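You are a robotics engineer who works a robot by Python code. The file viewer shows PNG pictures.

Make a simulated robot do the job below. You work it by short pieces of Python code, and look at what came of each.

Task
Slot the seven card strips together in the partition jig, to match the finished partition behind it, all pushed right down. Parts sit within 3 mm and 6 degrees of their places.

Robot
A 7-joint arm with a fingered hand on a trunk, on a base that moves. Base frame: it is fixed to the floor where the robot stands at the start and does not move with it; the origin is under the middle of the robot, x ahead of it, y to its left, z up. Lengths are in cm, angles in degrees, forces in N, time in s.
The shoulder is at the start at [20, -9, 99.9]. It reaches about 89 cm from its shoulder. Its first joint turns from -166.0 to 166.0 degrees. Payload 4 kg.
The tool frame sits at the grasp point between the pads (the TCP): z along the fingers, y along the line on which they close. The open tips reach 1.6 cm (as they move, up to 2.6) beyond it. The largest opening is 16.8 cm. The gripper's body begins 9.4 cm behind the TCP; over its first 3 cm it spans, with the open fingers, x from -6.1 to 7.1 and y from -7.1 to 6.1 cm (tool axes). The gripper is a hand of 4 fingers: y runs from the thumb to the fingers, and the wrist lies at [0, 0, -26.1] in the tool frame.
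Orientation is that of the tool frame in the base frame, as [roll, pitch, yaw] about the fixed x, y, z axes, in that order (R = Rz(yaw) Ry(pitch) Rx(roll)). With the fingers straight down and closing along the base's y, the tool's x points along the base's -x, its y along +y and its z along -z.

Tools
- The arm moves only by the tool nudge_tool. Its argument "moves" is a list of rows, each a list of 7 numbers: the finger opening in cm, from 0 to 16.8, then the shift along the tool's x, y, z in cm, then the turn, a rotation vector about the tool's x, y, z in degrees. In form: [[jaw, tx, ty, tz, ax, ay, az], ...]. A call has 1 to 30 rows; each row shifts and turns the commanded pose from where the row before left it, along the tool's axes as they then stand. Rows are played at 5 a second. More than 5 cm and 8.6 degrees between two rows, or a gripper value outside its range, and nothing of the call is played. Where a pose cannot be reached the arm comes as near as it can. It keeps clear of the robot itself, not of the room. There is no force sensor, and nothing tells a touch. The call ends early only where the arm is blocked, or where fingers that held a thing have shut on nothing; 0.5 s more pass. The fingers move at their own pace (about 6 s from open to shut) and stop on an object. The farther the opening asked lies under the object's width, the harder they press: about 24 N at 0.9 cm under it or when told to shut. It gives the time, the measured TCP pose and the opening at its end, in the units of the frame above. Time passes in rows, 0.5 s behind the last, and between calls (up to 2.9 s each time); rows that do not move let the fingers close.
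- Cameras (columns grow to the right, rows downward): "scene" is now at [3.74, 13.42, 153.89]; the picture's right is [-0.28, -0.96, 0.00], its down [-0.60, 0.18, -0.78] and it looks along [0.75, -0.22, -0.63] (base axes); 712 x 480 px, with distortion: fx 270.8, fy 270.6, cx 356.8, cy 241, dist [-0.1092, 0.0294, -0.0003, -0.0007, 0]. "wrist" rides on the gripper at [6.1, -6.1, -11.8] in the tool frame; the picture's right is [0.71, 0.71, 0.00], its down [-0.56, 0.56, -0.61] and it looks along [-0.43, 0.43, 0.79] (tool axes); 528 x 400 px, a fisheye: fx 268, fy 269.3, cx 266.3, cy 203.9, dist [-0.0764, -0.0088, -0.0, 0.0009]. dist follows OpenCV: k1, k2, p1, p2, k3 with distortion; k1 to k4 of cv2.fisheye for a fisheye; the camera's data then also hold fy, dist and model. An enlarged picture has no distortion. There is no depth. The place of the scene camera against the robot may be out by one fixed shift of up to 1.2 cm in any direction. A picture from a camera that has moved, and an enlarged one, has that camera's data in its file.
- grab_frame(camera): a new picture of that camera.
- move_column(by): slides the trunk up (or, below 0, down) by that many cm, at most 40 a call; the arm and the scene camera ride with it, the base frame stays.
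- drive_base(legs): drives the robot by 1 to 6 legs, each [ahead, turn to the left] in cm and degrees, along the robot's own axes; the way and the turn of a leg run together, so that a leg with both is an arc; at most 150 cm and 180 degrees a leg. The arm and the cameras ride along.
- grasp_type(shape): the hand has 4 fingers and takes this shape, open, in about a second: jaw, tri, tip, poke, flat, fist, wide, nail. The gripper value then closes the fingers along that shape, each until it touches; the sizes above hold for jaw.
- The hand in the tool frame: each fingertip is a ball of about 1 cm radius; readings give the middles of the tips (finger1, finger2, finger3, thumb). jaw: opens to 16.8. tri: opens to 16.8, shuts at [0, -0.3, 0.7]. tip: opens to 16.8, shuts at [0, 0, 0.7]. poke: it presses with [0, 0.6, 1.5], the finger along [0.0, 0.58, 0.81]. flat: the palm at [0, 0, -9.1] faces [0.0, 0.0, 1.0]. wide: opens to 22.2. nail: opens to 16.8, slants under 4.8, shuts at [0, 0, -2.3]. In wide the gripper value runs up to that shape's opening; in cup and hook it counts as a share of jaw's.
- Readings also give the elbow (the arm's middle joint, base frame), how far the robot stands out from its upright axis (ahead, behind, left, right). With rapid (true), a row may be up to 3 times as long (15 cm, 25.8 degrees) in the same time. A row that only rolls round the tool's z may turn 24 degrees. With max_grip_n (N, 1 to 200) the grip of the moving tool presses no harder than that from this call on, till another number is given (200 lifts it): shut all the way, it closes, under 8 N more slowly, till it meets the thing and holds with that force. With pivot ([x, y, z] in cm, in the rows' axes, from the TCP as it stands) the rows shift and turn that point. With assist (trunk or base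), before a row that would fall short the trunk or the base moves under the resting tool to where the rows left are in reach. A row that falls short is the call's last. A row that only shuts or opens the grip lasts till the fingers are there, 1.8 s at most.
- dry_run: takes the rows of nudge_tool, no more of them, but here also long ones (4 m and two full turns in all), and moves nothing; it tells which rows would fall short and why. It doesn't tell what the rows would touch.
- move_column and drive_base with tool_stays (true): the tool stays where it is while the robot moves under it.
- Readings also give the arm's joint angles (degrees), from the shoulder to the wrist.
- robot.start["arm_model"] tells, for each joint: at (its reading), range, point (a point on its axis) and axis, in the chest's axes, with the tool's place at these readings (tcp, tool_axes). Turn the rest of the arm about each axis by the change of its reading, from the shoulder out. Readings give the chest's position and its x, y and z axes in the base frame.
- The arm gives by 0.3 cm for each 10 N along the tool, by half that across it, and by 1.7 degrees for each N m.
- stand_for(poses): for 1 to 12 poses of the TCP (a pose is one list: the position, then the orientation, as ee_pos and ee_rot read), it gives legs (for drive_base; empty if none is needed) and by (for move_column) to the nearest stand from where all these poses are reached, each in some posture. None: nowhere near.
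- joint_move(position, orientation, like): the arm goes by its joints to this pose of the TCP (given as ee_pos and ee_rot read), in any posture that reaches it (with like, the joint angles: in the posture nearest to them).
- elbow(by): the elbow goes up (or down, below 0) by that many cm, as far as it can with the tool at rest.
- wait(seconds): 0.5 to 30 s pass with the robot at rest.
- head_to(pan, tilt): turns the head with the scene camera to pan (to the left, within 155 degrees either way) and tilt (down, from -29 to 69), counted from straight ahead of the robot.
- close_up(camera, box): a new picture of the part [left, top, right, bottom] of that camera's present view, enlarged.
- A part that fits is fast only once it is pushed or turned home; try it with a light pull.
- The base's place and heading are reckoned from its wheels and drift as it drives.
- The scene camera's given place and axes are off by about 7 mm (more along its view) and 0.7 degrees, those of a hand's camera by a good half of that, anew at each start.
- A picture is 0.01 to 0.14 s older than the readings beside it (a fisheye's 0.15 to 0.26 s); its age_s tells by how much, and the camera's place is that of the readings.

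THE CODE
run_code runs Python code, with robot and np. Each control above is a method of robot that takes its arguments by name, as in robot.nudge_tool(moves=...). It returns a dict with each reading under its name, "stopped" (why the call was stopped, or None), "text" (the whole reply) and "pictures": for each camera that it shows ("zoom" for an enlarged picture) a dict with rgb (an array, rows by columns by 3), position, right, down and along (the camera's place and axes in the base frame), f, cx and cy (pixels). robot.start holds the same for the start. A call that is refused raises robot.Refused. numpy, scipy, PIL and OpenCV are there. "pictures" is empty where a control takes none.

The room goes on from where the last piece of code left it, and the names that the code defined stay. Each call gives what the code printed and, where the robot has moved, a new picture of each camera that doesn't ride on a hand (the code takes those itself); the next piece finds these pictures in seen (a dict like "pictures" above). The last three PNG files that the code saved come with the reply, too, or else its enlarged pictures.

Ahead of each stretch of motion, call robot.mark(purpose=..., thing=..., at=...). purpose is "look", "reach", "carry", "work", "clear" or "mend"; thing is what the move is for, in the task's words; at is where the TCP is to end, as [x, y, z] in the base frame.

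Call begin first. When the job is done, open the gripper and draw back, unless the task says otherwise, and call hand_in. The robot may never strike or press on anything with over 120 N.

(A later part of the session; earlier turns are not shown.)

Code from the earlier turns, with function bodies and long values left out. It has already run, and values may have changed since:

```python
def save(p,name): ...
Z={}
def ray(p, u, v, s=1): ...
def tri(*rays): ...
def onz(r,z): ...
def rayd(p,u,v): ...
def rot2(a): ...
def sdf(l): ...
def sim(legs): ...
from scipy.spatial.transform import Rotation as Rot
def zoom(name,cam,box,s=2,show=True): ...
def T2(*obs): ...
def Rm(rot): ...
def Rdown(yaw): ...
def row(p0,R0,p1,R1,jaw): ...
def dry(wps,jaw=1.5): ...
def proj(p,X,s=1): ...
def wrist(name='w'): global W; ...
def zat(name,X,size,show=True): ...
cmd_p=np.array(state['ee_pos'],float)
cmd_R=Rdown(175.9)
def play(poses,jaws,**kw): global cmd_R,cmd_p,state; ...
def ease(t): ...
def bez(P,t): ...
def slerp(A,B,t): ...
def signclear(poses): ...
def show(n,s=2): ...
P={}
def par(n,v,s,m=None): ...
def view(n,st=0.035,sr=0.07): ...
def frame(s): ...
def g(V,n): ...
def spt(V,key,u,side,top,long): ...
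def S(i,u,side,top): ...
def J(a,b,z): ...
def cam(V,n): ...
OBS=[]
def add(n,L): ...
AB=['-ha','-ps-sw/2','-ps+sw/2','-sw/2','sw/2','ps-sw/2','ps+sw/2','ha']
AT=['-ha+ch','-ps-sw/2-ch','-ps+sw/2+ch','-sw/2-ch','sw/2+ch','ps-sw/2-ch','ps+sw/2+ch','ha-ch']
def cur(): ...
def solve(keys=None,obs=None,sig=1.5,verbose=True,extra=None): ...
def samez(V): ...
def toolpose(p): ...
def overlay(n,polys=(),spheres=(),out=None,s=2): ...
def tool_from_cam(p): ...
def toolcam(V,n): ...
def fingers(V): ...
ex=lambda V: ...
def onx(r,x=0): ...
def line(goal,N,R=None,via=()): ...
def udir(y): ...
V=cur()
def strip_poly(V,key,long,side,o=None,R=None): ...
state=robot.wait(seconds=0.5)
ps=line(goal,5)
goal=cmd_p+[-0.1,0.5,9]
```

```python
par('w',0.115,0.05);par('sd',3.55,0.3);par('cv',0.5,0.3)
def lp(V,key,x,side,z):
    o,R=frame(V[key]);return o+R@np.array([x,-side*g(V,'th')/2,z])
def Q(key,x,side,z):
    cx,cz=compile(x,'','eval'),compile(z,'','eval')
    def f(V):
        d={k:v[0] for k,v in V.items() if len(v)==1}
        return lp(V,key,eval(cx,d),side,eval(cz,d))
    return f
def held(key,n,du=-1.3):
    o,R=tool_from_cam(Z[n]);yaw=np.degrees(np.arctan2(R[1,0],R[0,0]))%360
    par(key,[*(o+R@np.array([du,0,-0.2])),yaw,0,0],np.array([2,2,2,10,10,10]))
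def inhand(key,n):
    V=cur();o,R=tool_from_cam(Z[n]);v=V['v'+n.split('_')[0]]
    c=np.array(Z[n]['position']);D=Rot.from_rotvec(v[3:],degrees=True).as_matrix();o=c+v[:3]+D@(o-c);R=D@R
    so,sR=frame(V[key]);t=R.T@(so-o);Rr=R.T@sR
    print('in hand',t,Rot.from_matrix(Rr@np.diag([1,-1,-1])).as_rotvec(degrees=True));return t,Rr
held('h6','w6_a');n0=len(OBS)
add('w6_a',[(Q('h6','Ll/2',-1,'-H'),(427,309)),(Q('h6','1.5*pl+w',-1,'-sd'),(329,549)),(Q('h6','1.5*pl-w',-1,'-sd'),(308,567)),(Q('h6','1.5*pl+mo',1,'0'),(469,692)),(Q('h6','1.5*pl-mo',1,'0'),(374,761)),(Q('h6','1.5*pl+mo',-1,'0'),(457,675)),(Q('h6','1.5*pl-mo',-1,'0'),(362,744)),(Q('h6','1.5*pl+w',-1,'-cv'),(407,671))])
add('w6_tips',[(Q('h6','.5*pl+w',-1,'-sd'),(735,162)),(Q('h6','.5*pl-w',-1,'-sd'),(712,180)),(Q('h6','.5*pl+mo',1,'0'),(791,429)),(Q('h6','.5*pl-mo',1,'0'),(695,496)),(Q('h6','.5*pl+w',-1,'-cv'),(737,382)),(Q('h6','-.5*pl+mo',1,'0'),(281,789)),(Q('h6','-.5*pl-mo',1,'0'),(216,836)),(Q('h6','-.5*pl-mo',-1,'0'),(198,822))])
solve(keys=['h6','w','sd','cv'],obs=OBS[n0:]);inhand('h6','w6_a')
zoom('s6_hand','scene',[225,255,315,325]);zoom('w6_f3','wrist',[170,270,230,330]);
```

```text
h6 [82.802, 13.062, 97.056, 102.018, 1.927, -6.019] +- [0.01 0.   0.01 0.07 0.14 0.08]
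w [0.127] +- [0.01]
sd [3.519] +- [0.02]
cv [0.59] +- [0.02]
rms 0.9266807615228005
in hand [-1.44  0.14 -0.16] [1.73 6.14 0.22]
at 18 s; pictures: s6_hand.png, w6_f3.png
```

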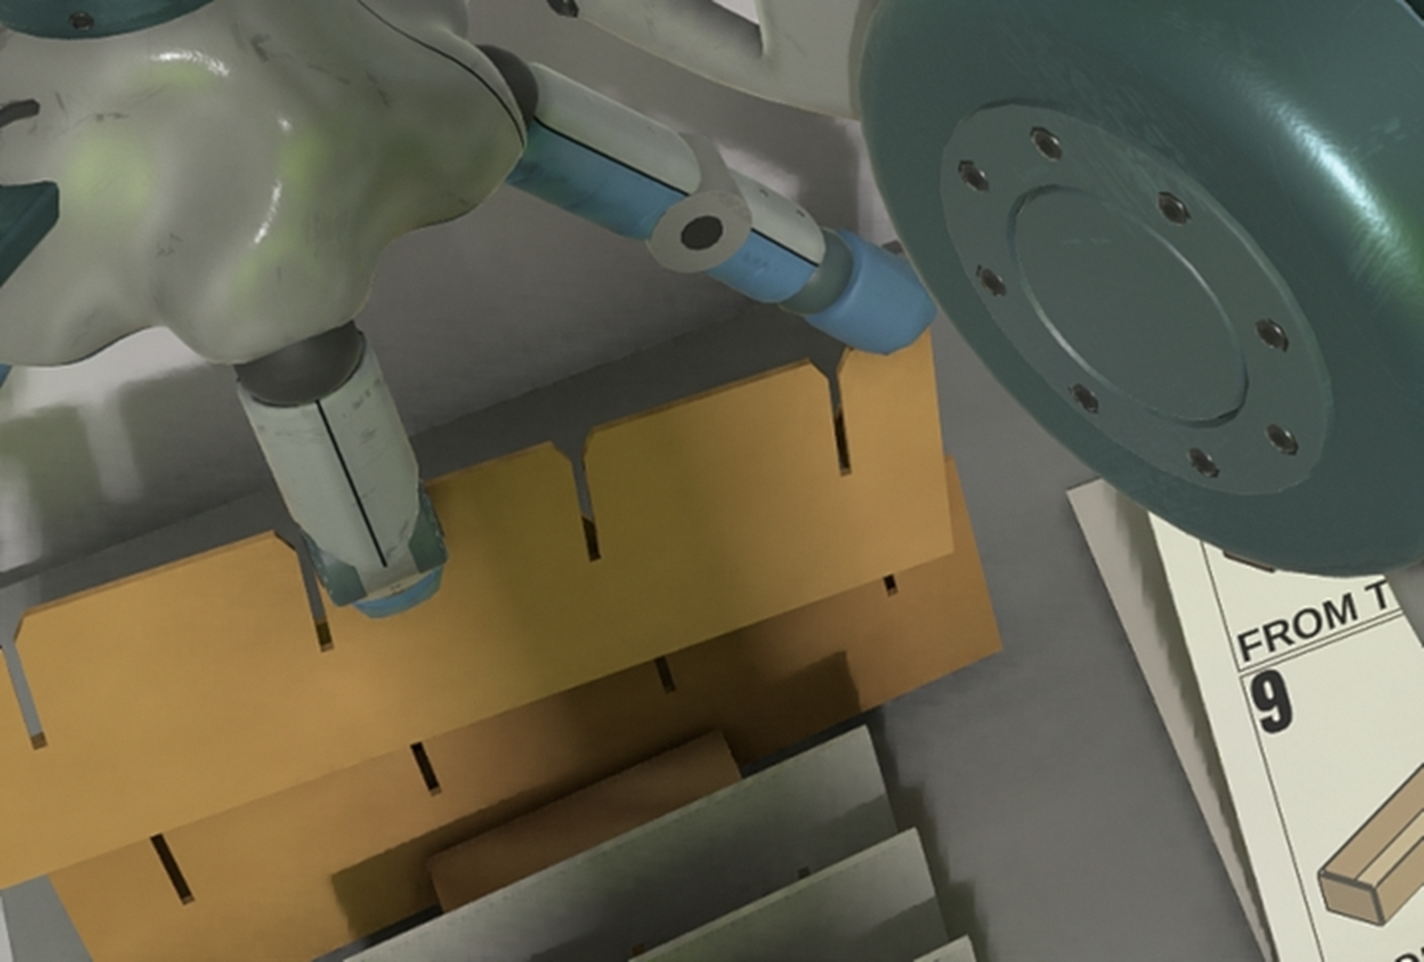

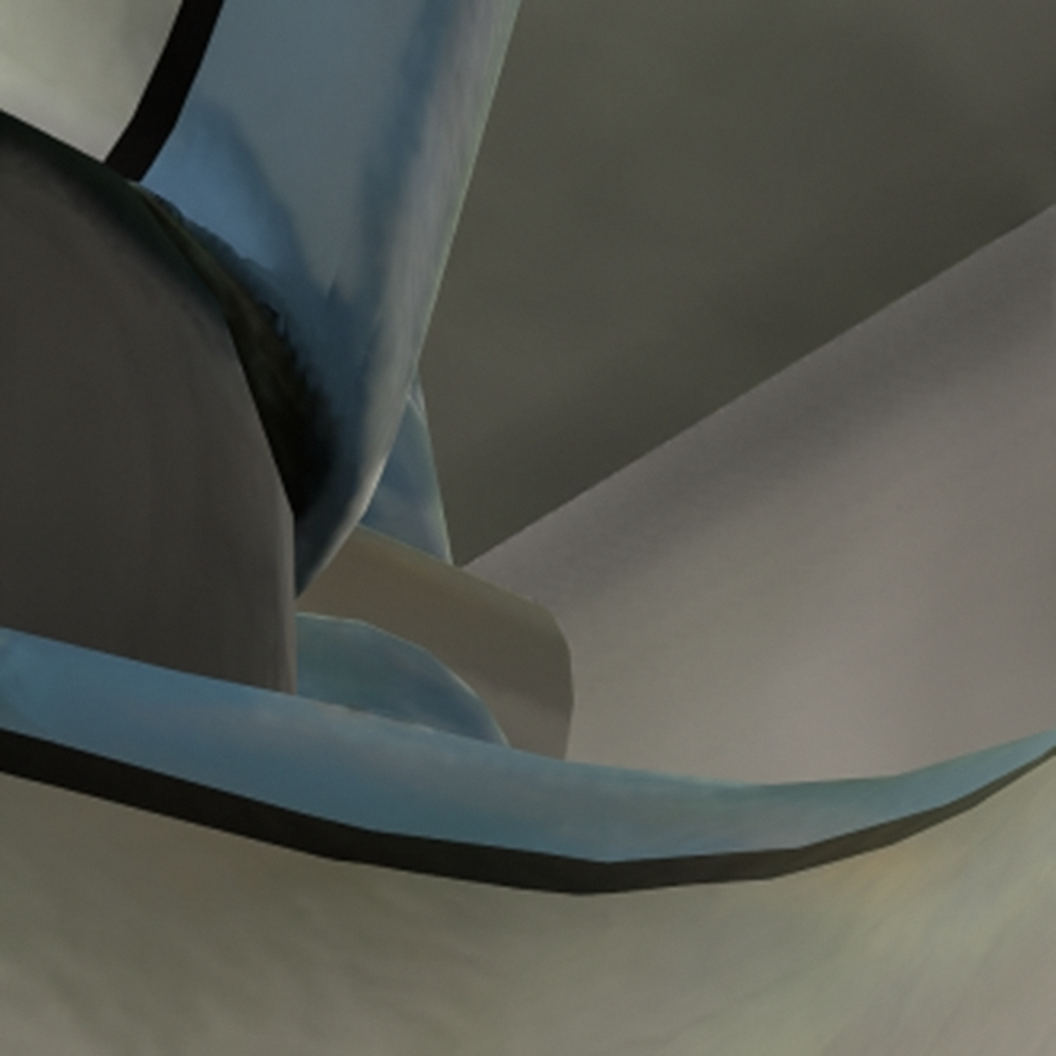

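```python
t_h,R_h=inhand('h6','w6_a')
def long_target(k,dz):
    V=cur();o,R=frame(V['jig']);return o+R@np.array([0,-k*g(V,'ps'),g(V,'H')+dz]),R
def tool_for(so,sR):
    R=sR@R_h.T;return so-R@t_h,R
gp,gR=tool_for(*long_target(1,4.3));print(gp,Rot.from_matrix(gR).as_euler('xyz',degrees=True))
N=14
poses=[(bez([cmd_p,[76,13.2,98.5],[61,8.6,99],gp],ease(i/N)),slerp(cmd_R,gR,ease(i/N/0.5))) for i in range(1,N+1)]
robot.mark(purpose='carry',thing='first long card strip',at=(gp-[0,0,4.3]).tolist())
play(poses,0)
wrist('w');zoom('w7_tips','wrist',[195,130,325,260]);zoom('w7_a','wrist',[280,30,410,160]);view('w7',0.12)
print(tool_from_cam(Z['w7_tips'])[0])
```

```text
in hand [-1.44  0.14 -0.16] [1.73 6.14 0.22]
[59.53  8.34 92.03] [178.27   6.14 100.34]
t 21.2 stopped None pos [59.33, 8.42, 91.94] rot [178.2, 6.0, 100.7] w 0.0 err [-0.2   0.08 -0.09] [ 0.15 -0.04  0.37]
  tips [[10.53, 0.02, 0.12], [-0.01, 0.75, 0.66], [-10.67, -0.01, -0.01], [0.04, -0.71, 0.47]] q [37.8, -106.1, 23.6, 99.3, 10.2, 60.5, 44.7] chest z 107.89
[59.41  8.37 92.03]
at 21 s; pictures: scene, w.png, w7_tips.png, w7_a.png
```

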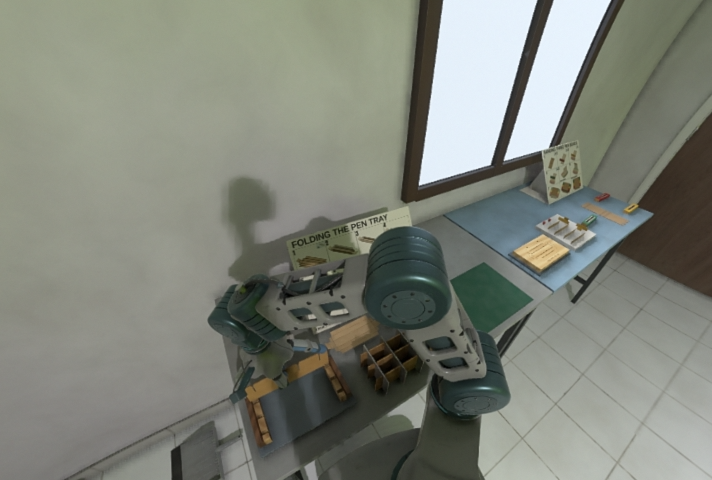

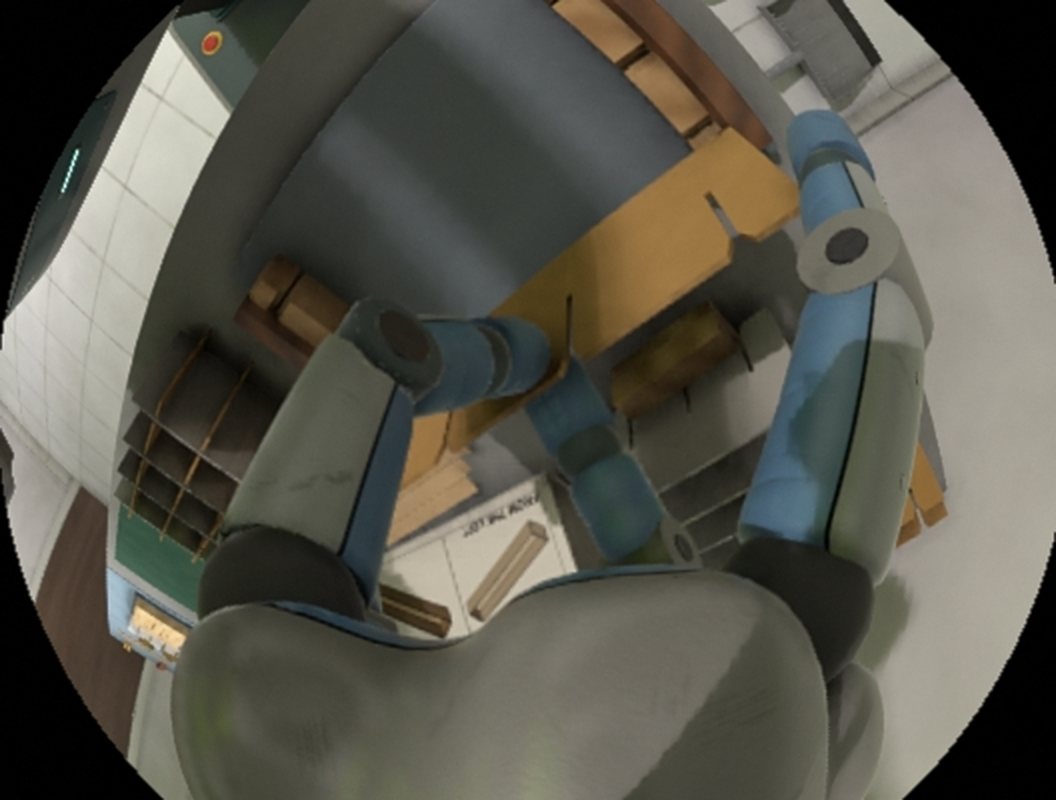

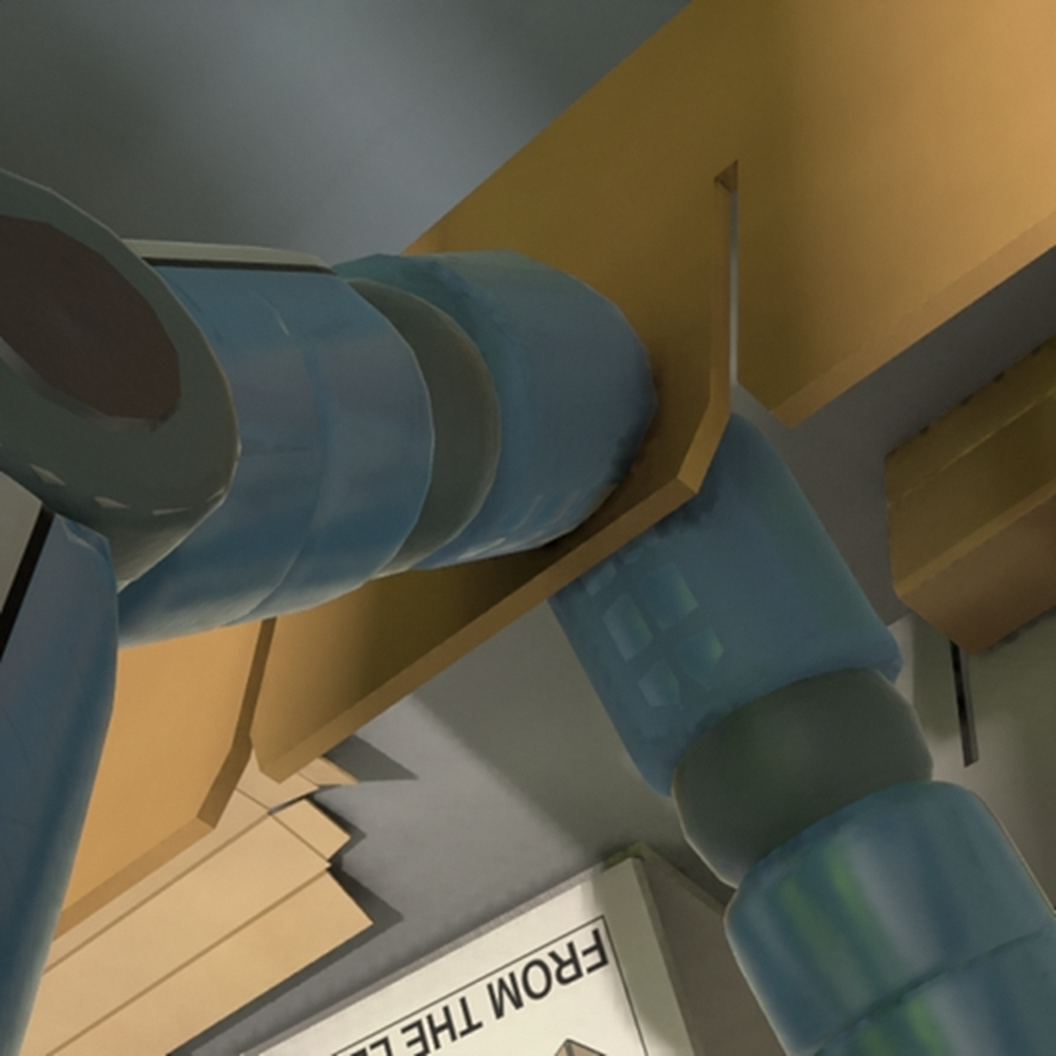

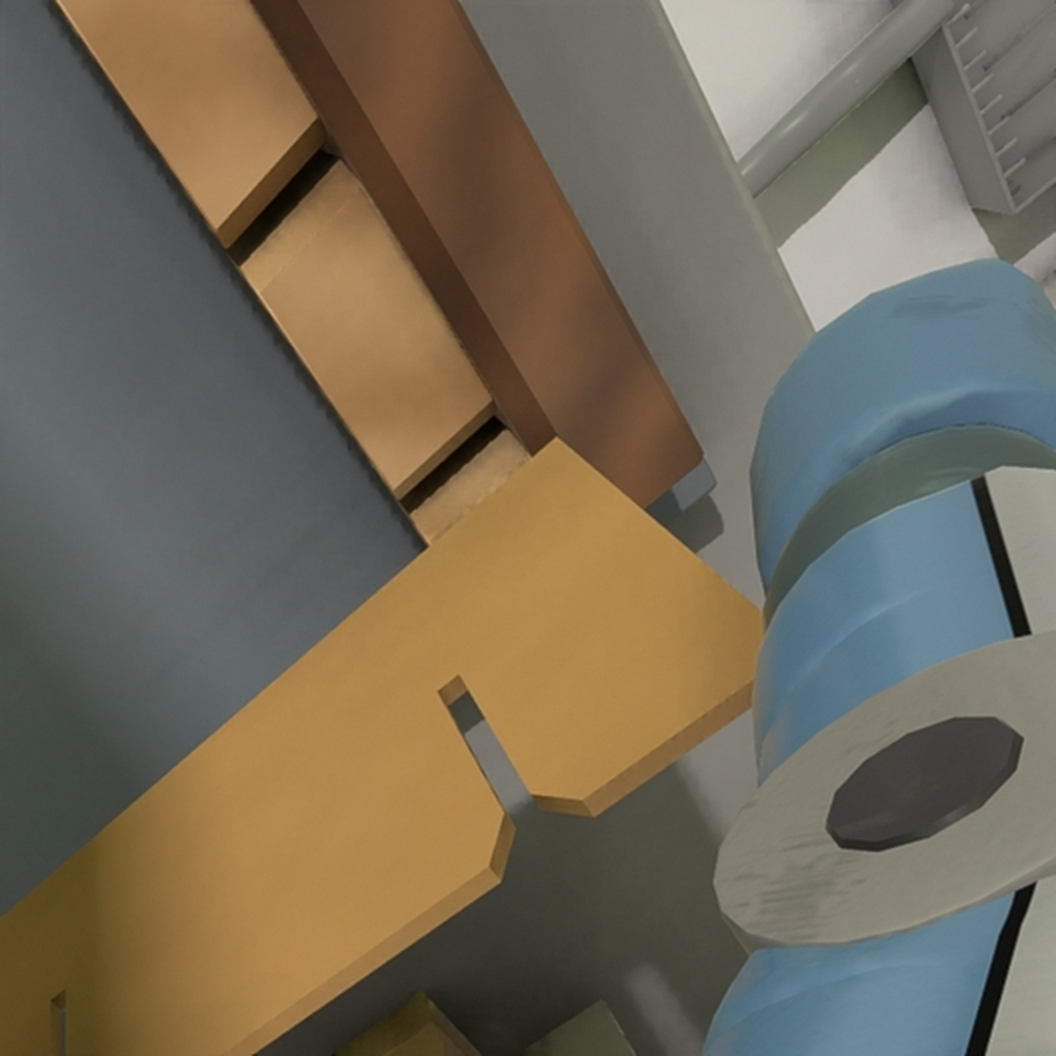

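```python
zoom('w7_R','wrist',[108,118,183,193]);zoom('w7_L','wrist',[270,0,370,60]);zoom('s7_jig','scene',[240,345,360,426]);
```

```text
at 21 s; pictures: w7_R.png, w7_L.png, s7_jig.png
```

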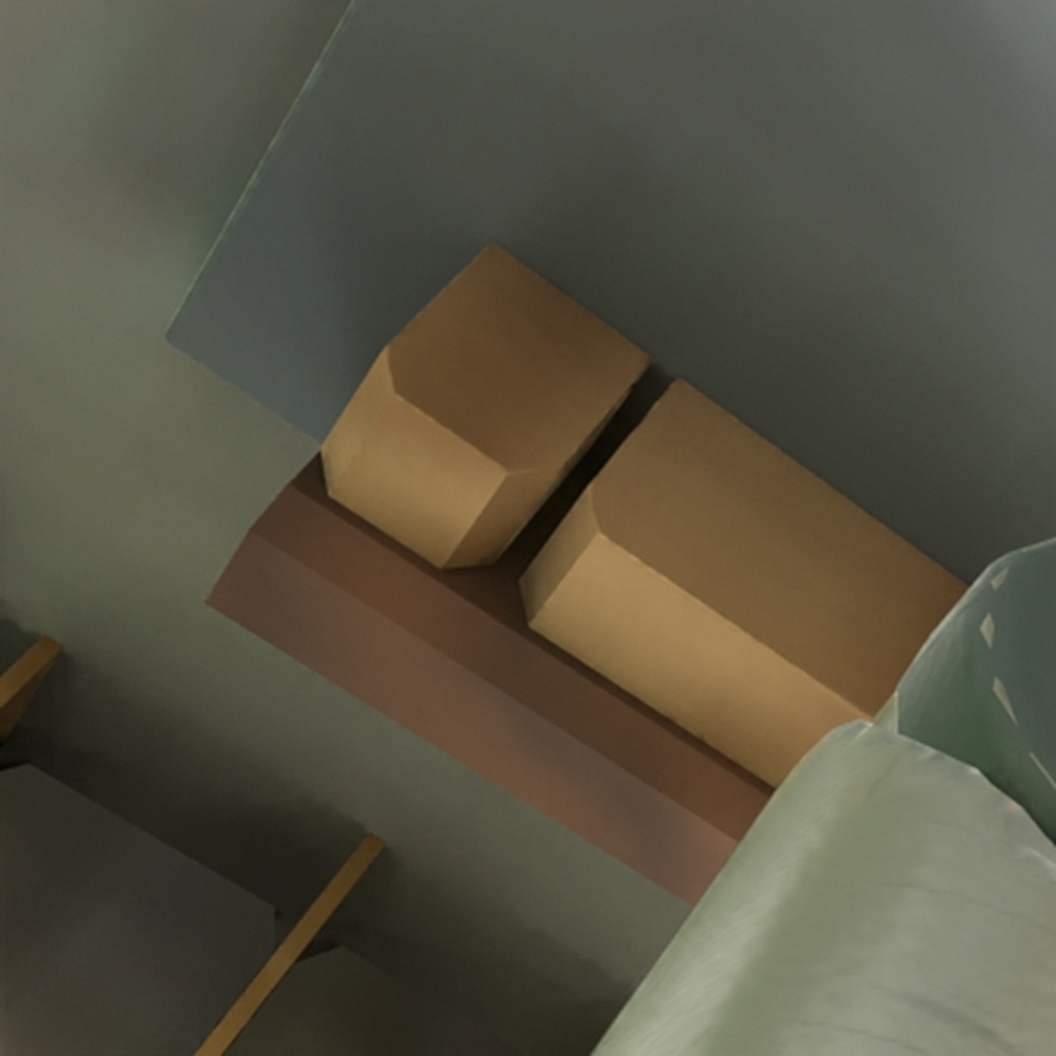

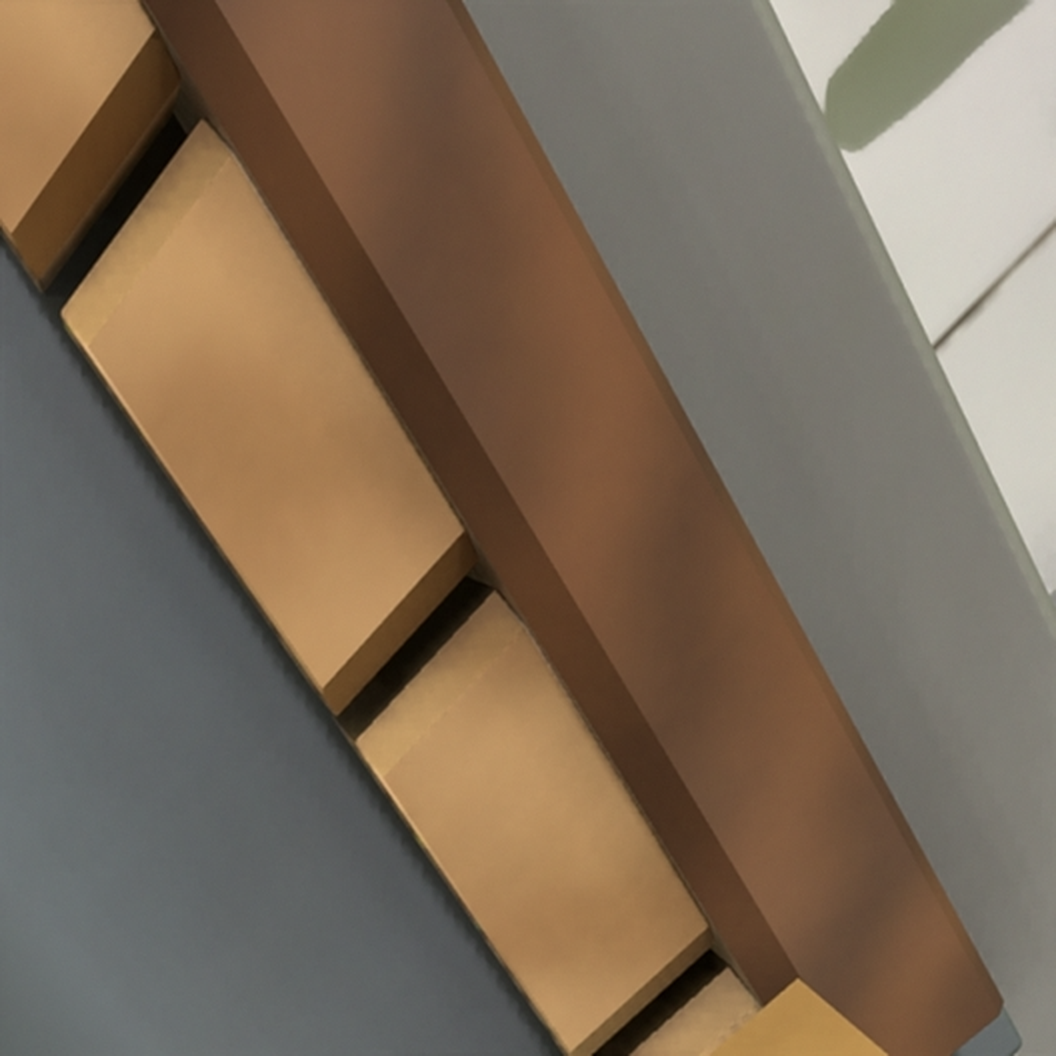

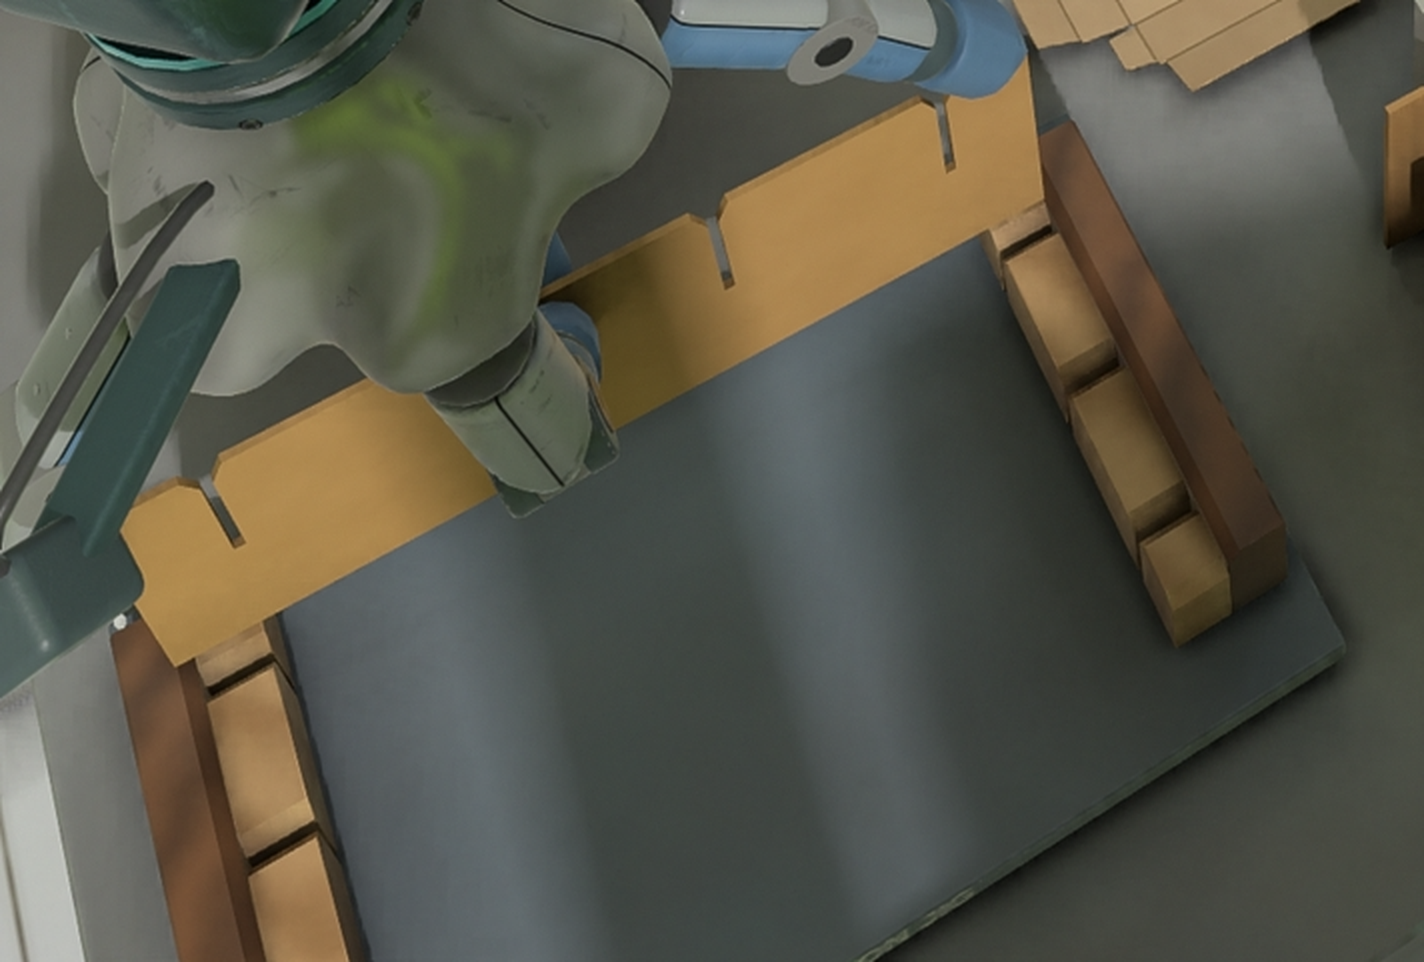

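```python
par('jc',0.6,0.3)
held('h7','w7_a');P['h7'][0][:]=P['h7'][1][:]=[59.8,7,92.3,100.3,0,0]
add('w7_a',[(Q('h7','Ll/2',-1,'-H'),(556,436)),(Q('h7','1.5*pl+w',-1,'-sd'),(459,674)),(Q('h7','1.5*pl-w',-1,'-sd'),(437,692)),(Q('h7','1.5*pl+mo',1,'0'),(595,817)),(Q('h7','1.5*pl-mo',1,'0'),(500,882)),(Q('h7','1.5*pl+mo',-1,'0'),(583,799)),(Q('h7','1.5*pl-mo',-1,'0'),(488,865)),(Q('h7','1.5*pl+w',-1,'-cv'),(532,795)),(Q('h7','.5*pl+w',-1,'-sd'),(66,989))])
add('w7_tips',[(Q('h7','.5*pl+w',-1,'-sd'),(738,160)),(Q('h7','.5*pl-w',-1,'-sd'),(714,179)),(Q('h7','.5*pl+mo',1,'0'),(791,428)),(Q('h7','.5*pl-mo',1,'0'),(696,494)),(Q('h7','.5*pl-mo',-1,'0'),(677,478)),(Q('h7','.5*pl+w',-1,'-cv'),(737,381)),(Q('h7','-.5*pl+mo',1,'0'),(281,784)),(Q('h7','-.5*pl-mo',1,'0'),(215,830)),(Q('h7','-.5*pl-mo',-1,'0'),(197,817))])
add('w7_L',[(Q('h7','Ll/2',-1,'-H'),(799,978)),(J(AT[1],'bi','ht'),(11,235)),(J(AT[1],'bs','ht'),(156,30)),(J(AT[2],'bi','ht'),(91,346)),(J(AT[2],'bs','ht'),(231,151)),(J(AT[3],'bi','ht'),(323,691)),(J(AT[3],'bs','ht'),(465,529)),(J(AT[4],'bi','ht'),(387,777)),(J(AT[4],'bs','ht'),(523,623)),(J(AT[5],'bi','ht'),(567,1054)),(J(AT[5],'bs','ht'),(708,925)),
   (J(AB[2],'bi','ht-jc'),(62,314)),(J(AB[2],'bs','ht-jc'),(203,119)),(J(AB[4],'bi','ht-jc'),(357,741)),(J(AB[4],'bs','ht-jc'),(495,590)),(J('ha','bo','hs'),(1003,1003))])
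add('w7_a',[(J(AT[5],'bi','ht'),(394,488)),(J(AT[5],'bs','ht'),(491,400)),(J(AB[6],'bi','ht-jc'),(410,514)),(J(AT[3],'bi','ht'),(217,230))])
add('w7_R',[(J(AB[0],'-bi','0'),(494,242)),(J(AB[1],'-bi','0'),(652,358)),(J(AB[2],'-bi','0'),(679,376)),(J(AT[0],'-bi','ht'),(395,393)),(J(AT[1],'-bi','ht'),(507,473)),(J(AT[2],'-bi','ht'),(599,532)),(J(AT[0],'-bs','ht'),(329,495)),(J(AT[1],'-bs','ht'),(441,569)),(J(AT[2],'-bs','ht'),(530,626)),(J(AB[0],'-bi','ht-jc'),(387,347)),(J('-ha','-bo','hs'),(205,602))])
for n in ('w2','w3'): P['v'+n][2][:3]=[0.1,0.1,0.07]
P['vw7'][2][:]=[0.1,0.1,0.07,0.1,0.1,0.1]
solve(extra=ex,verbose=False)
V=cur()
for k in P: print(k,np.round(V[k],3).tolist())
def rel(key,tgt):
    V=cur();so,sR=frame(V[key]);to,tR=tgt
    print('top mid (left,near,up)',tR.T@(so-to),'rot',Rot.from_matrix(tR.T@sR).as_rotvec(degrees=True))
    L=g(V,'Ll') if abs(tR[1,0])>0.7 else 2*g(V,'ps')
    for x in (L/2,-L/2):
        l=np.array([x,0,-g(V,'H')]);print('  bottom end',round(x,1),tR.T@(so+sR@l-to)-l)
rel('h7',long_target(1,0));inhand('h7','w7_a');
```

```text
rms 1.3435393442312678
  big w1_L [336. 551.] [-2.47 -4.82]
  big w1_L [328. 563.] [-3.69 -2.93]
  big w1_L [206. 743.] [-0.13 -4.5 ]
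  big w1_L [256. 769.] [-1.53  4.6 ]
  big w1_L [225. 810.] [0.52 5.97]
  big wj [699. 624.] [4.44 2.9 ]
  big w7_L [387. 777.] [-5.07  0.39]
  big w7_L [1003. 1003.] [0.43 4.66]
he_t [-0.043, 0.317, -0.197]
he_r [0.17, 0.072, 0.159]
fs [-0.001]
th [0.2]
H [6.948]
Ls [11.936]
Ll [20.818]
pl [5.476]
ps [3.778]
mo [0.431]
s0 [70.223, 10.002, 88.105, 102.296, -0.042, 0.035]
s1 [73.33, 10.666, 88.103, 102.293, -0.101, 0.052]
s2 [76.446, 11.33, 88.103, 102.187, 0.048, 0.126]
s3 [79.552, 12.009, 88.1, 102.361, -0.062, -0.007]
s4 [82.707, 12.675, 88.1, 102.424, -0.11, 0.054]
s5 [85.796, 13.351, 88.102, 102.232, -0.01, 0.017]
s6 [88.915, 14.033, 88.104, 102.192, -0.083, 0.044]
jig [56.211, 6.267, 80.888, 100.39]
sw [0.26]
ch [0.294]
ht [2.54]
bi [8.998]
bs [10.438]
bo [11.928]
hs [3.07]
ha [5.571]
vw0 [-0.128, 0.264, -0.075, -0.018, 0.008, 0.232]
vw1 [0.24, -0.052, -0.028, -0.011, -0.006, -0.152]
vw2 [-0.01, -0.032, 0.006, 0.019, -0.049, -0.008]
vw3 [0.008, 0.01, -0.042, 0.038, 0.011, 0.076]
vw4 [0.0, 0.0, 0.0, 0.0, -0.0, 0.0]
vw5 [0.0, -0.0, 0.0, -0.0, -0.0, 0.0]
vw6 [-0.001, 0.0, 0.0, -0.0, -0.0, 0.0]
w [0.129]
sd [3.512]
cv [0.589]
h6 [82.799, 13.062, 97.069, 102.139, 2.041, -6.061]
vw7 [-0.031, 0.028, 0.061, 0.04, -0.007, -0.125]
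jc [0.462]
h7 [59.749, 7.024, 92.396, 100.405, -0.008, -0.593]
top mid (left,near,up) [0.11 0.16 4.56] rot [-0.01 -0.59  0.01]
  bottom end 10.4 [0.18 0.16 4.67]
  bottom end -10.4 [0.18 0.16 4.45]
in hand [-1.43  0.13 -0.16] [1.81 6.58 0.25]
at 21 s; pictures: none, as the robot has not moved
```

```python
def corrected(key,tgt):
    V=cur();so,sR=frame(V[key]);to,tR=tgt;D=tR@sR.T
    return to+D@(cmd_p-so),D@cmd_R
gp,gR=corrected('h7',long_target(1,0));print(gp,cmd_p)
poses=[(gp+[0,0,h],gR) for h in (4.2,3.7,3.2,2.8,2.4,2.0,1.6,1.1,0.6,0.2,-0.05)]
play(poses,0)
wrist('w');zoom('w8_a','wrist',[280,30,410,160]);zoom('s8_jig','scene',[240,345,360,426]);zoom('w8_tips','wrist',[195,130,325,260],show=False);view('w8',0.12)
print(tool_from_cam(Z['w8_tips'])[0])
```

```text
[59.71  8.26 87.45] [59.53  8.34 92.03]
t 23.7 stopped None pos [59.63, 8.4, 87.54] rot [178.2, 6.8, 100.4] w 0.0 err [-0.08  0.14  0.14] [-0.05 -0.09  0.08]
  tips [[10.7, 0.04, -0.07], [-0.01, 0.75, 0.66], [-10.61, 0.03, 0.17], [0.04, -0.71, 0.47]] q [40.5, -108.2, 30.5, 98.7, 9.6, 54.9, 45.5] chest z 107.83
[59.48  8.38 87.63]
at 24 s; pictures: scene, w.png, w8_a.png, s8_jig.png
```

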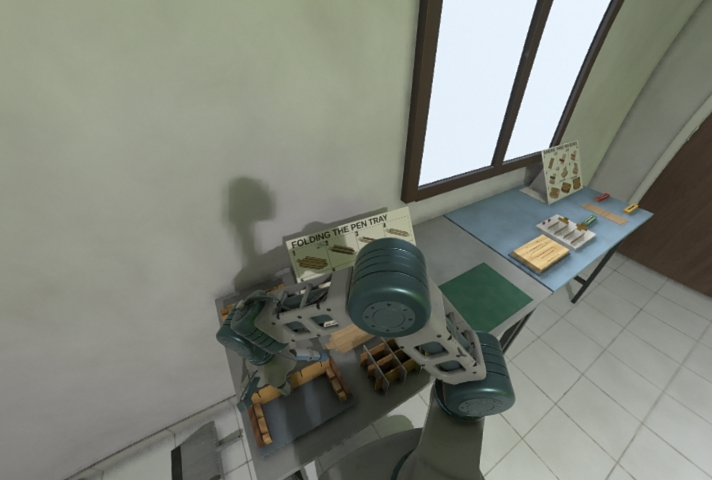

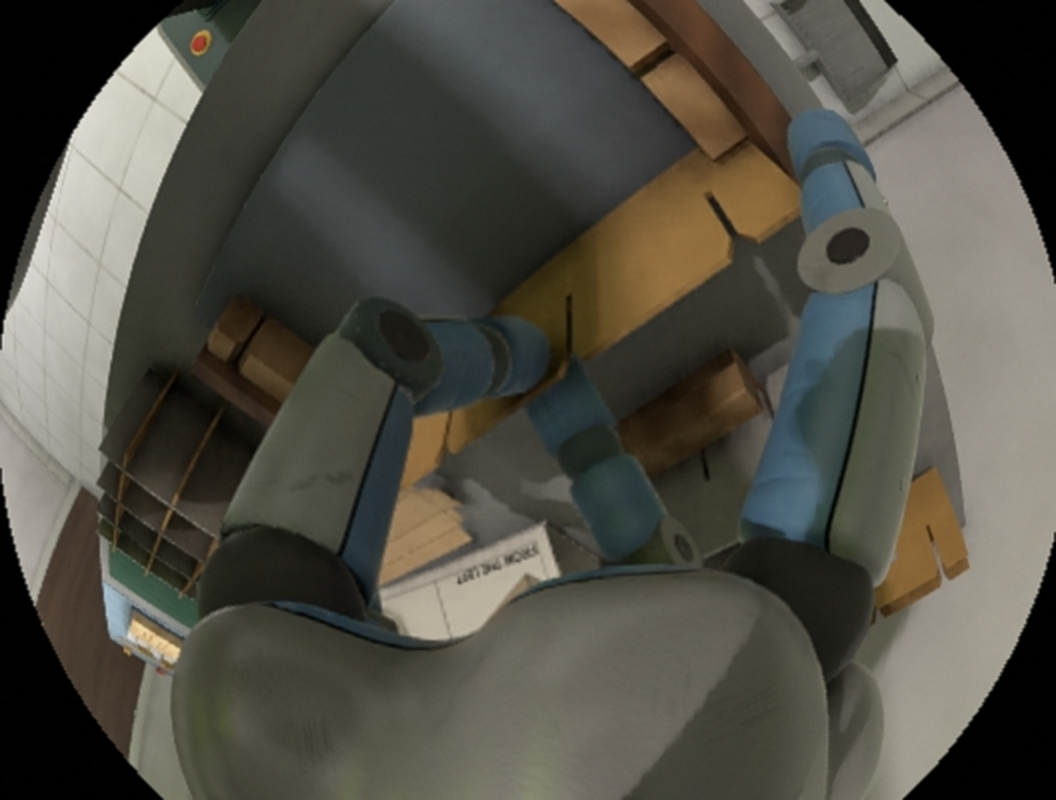

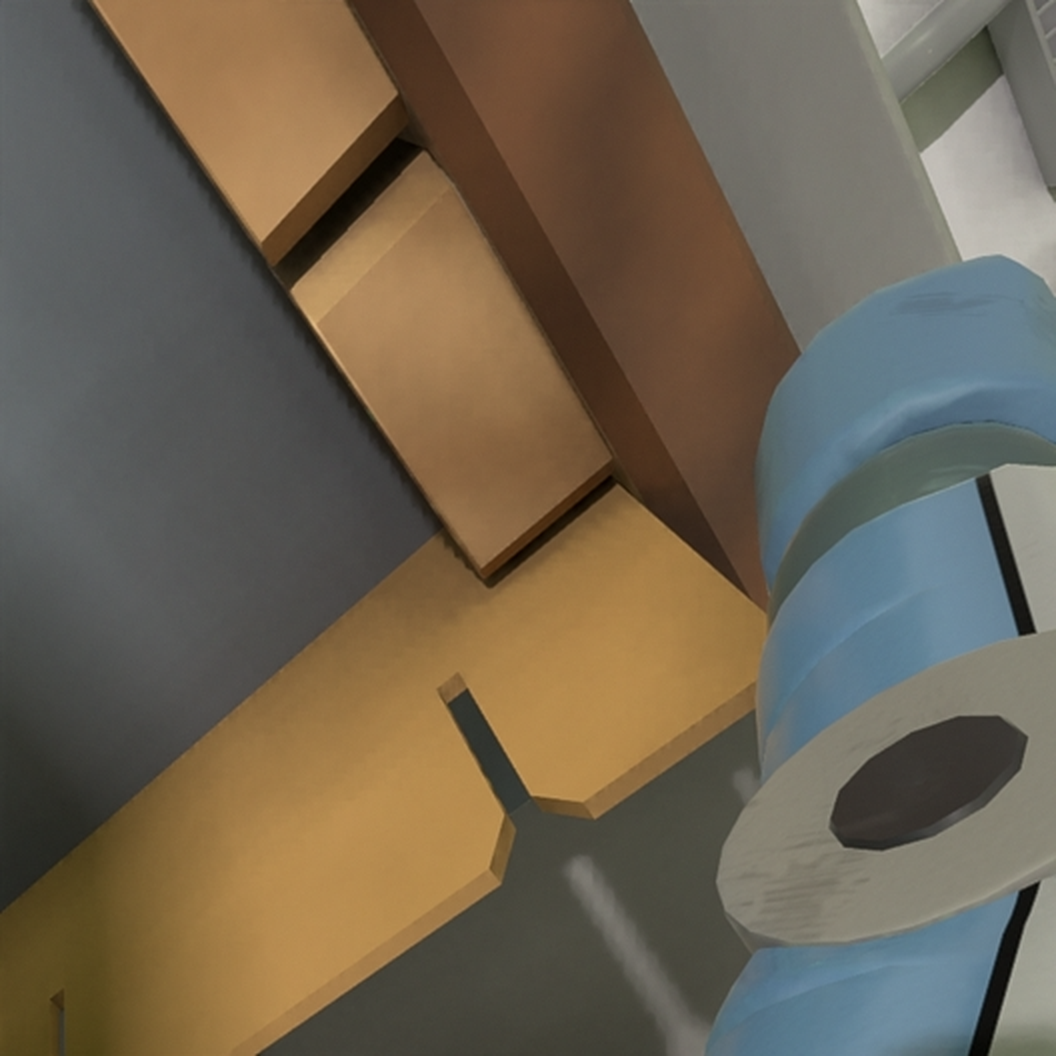

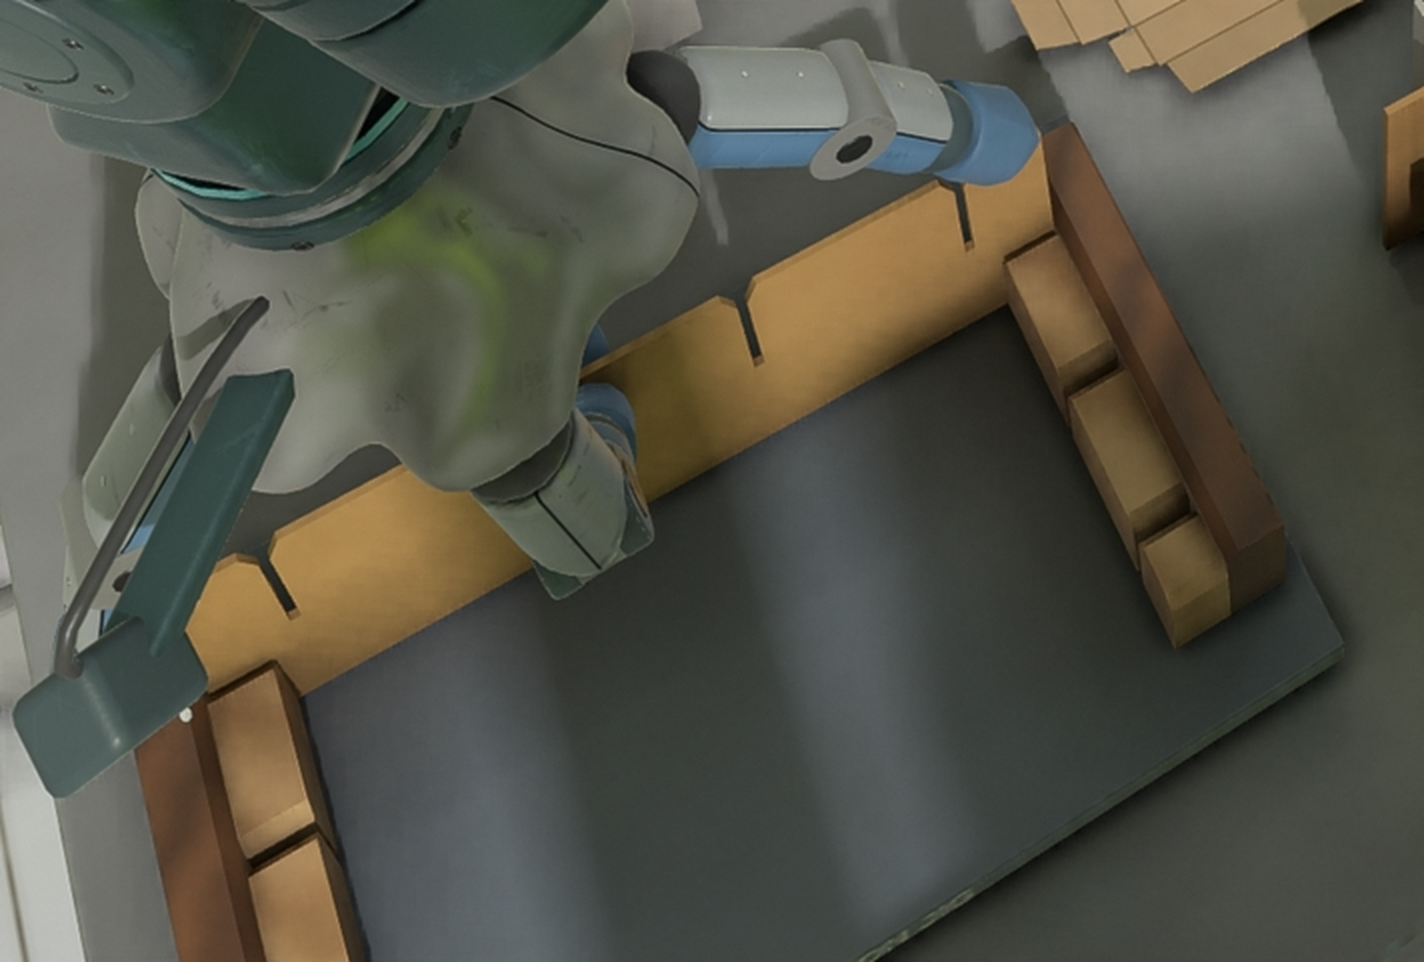

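```python
def Rlean(yaw,pitch,roll=0): return Rm([180+roll,pitch,yaw])
def dryp(poses,jaw=0.7):
    p,R=cmd_p,cmd_R;rows=[]
    for q,Q_ in poses: rows.append(row(p,R,q,Q_,jaw));p,R=np.array(q,float),Q_
    t=robot.dry_run(moves=rows)['text'];print(t.split('\n')[0]);return t.startswith('every')
def grasp_pose(i,du,pitch,d=0.8):
    s=cur()[f's{i}'];R=Rlean(s[3],pitch)
    pinch=s[:3]+du*udir(s[3])-[0,0,d]
    return pinch-R@np.array([0,0.08,0.62]),R
G,GR=grasp_pose(5,1.35,6.5);print(G)
off=np.array([0.27,-0.03,0.0])
pre=G+off+[0,0,2.1]
G6,GR6=grasp_pose(6,1.35,6.5)
dryp([(G6+[0,0,4],GR6),(G6,GR6),(G6+[0,0,9],GR6)])
def transit(goal,R,N,up=4.5,via=None,rs=(0.15,0.9)):
    a=cmd_p+[0,0,up*1.0];b=goal+[0,0,3.0]
    pts=[cmd_p,cmd_p+[0,0,up*0.6],a,a+[0,0,1]]+([np.array(v,float) for v in via] if via else [])+[b,goal]
    T=np.linspace(0,1,400);C=np.array([bez(pts,t) for t in T]);sl=np.r_[0,np.cumsum(np.linalg.norm(np.diff(C,axis=0),axis=1))];sl/=sl[-1]
    return [(bez(pts,np.interp(ease(i/N),sl,T)),slerp(cmd_R,R,ease((i/N-rs[0])/(rs[1]-rs[0])))) for i in range(1,N+1)]
p0,R0=cmd_p.copy(),cmd_R.copy()
robot.mark(purpose='clear',thing='first long card strip',at=(p0+[0,0,2.5]).tolist())
play([(p0,R0),(p0,R0),(p0+[0,0,0.4],R0),(p0+[0,0,1.3],R0),(p0+[0,0,2.6],R0)],0.7)
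zoom('s9_jig','scene',[240,345,360,426]);
poses=transit(pre,GR,14,up=2,via=[[74,14.5,93.5]],rs=(0,0.9))
print(np.array([p for p,_ in poses]),signclear(poses));dryp(poses)
```

```text
[85.42 14.72 87.92]
would fall short: row 3 (row 3: the arm can't take that pose from this posture; short by 4.6 cm and 0.0 degrees; another posture of the arm reaches the last pose; with assist the robot looks for a place from which the rows are in reach)
t 25.6 stopped None pos [59.65, 8.27, 89.94] rot [178.2, 6.8, 100.4] w 0.68 err [-0.06  0.01 -0.06] [-0.05 -0.09  0.08]
  tips [[11.55, 0.02, -0.59], [-0.02, 1.25, 0.54], [-11.87, 0.02, -0.72], [-0.01, -1.16, 0.56]] q [39.5, -107.5, 27.4, 98.0, 10.6, 58.6, 44.6] chest z 107.82
[[59.71  8.26 90.42]
 [60.16  8.44 91.45]
 [61.74  9.03 92.07]
 [63.91  9.78 92.44]
 [66.47 10.6  92.66]
 [69.3  11.44 92.79]
 [72.27 12.25 92.81]
 [75.26 12.99 92.74]
 [78.14 13.61 92.56]
 [80.78 14.1  92.26]
 [83.03 14.44 91.81]
 [84.72 14.63 91.2 ]
 [85.59 14.69 90.42]
 [85.69 14.69 90.02]] [15.23 15.09 13.67 11.58  9.04  6.2   3.18  0.99  1.15  1.22  1.2   1.12  1.04  1.03]
every row is in reach
at 26 s; pictures: scene, s9_jig.png
```

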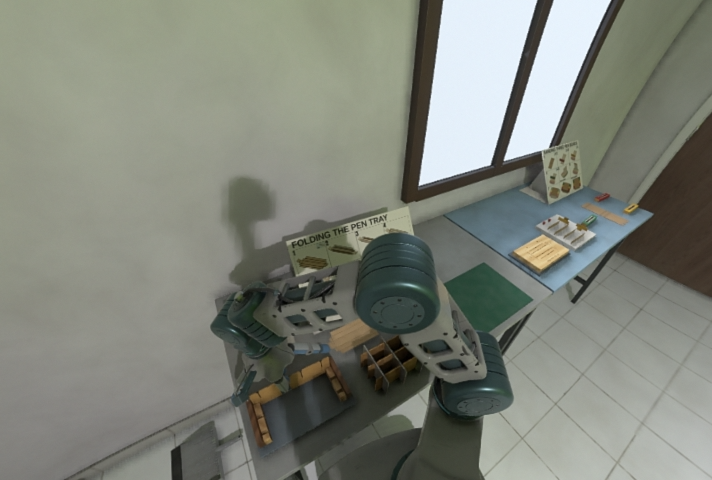

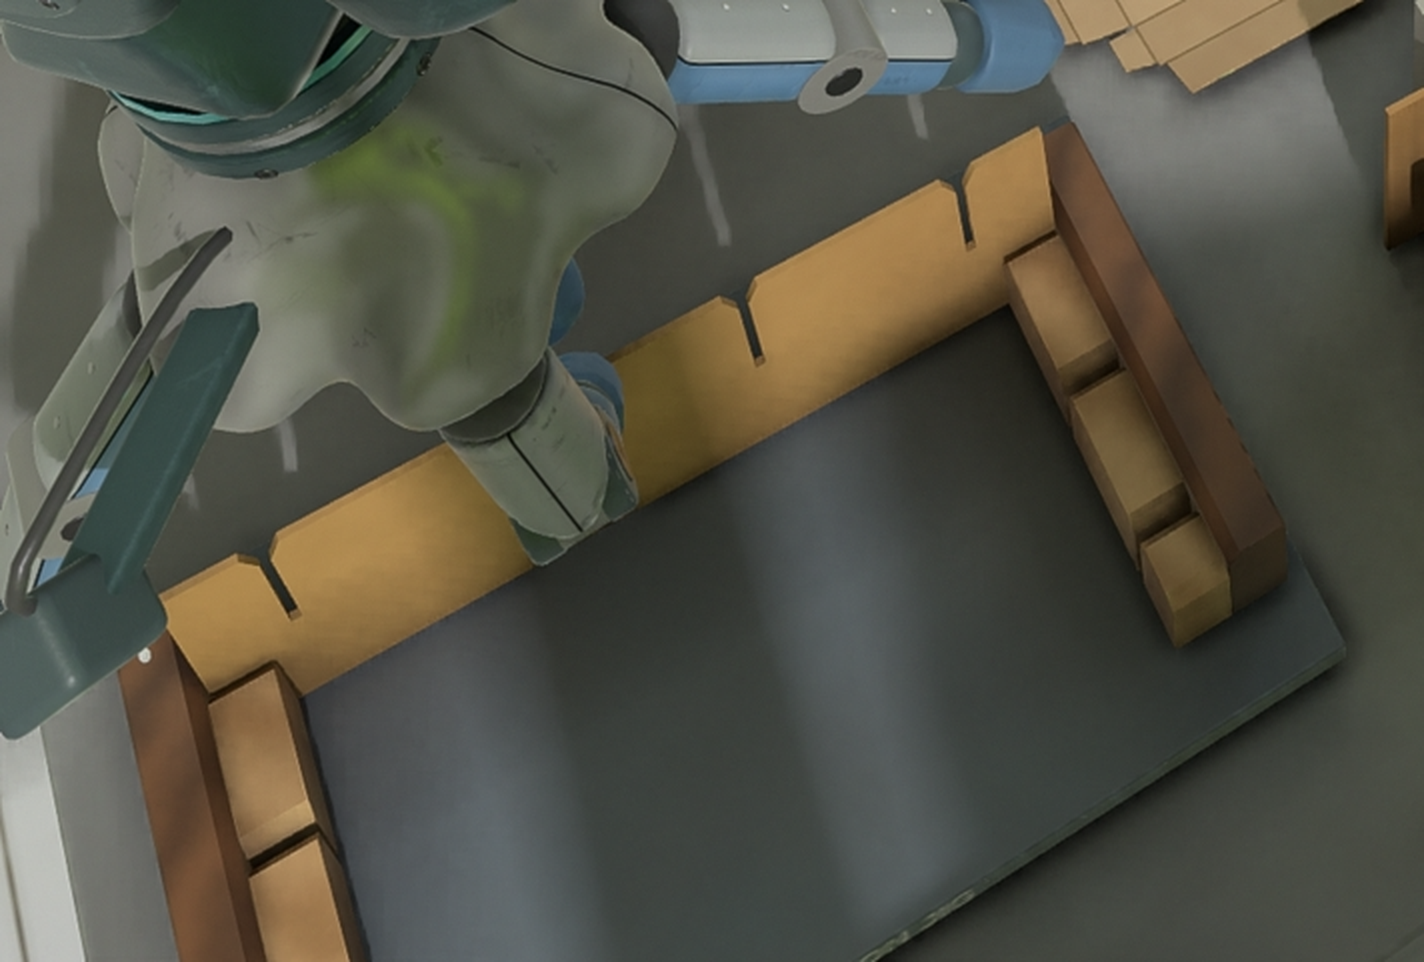

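```python
poses=transit(pre,GR,14,up=2,via=[[74,18,93.5]],rs=(0,0.9));print(signclear(poses))
robot.mark(purpose='reach',thing='second long card strip',at=G.tolist())
play(poses,0.7)
def check(n,keys,box=[215,130,335,250]):
    zoom(n+'_tips','wrist',box,show=False);view(n,0.15)
    print('cam tool',tool_from_cam(Z[n+'_tips'])[0],'cmd',cmd_p)
    V=cur();overlay(n+'_tips',[strip_poly(V,k,lg,1) for k,lg in keys])
check('w10',[('s5',True),('s6',True)])
zoom('w10_b','wrist',[150,0,300,150],show=False);overlay('w10_b',[strip_poly(V,f's{i}',False,1) for i in (1,2,3)])
```

```text
[15.23 15.09 13.74 11.72  9.24  6.43  3.41  2.11  2.17  2.04  1.73  1.35  1.07  1.03]
t 28.9 stopped None pos [85.65, 14.86, 90.01] rot [-179.8, 6.5, 102.5] w 0.69 err [-0.04  0.17 -0.01] [-0.04  0.19  0.25]
  tips [[12.38, 0.07, -1.33], [0.0, 1.28, 0.78], [-12.41, 0.05, -1.26], [0.02, -1.22, 0.67]] q [-3.7, -40.8, 54.9, 50.6, 25.0, 76.4, 3.8] chest z 107.82
cam tool [85.5  14.8  90.17] cmd [85.69 14.69 90.02]
at 29 s; pictures: scene, w10_tips.png, w10_b.png
```

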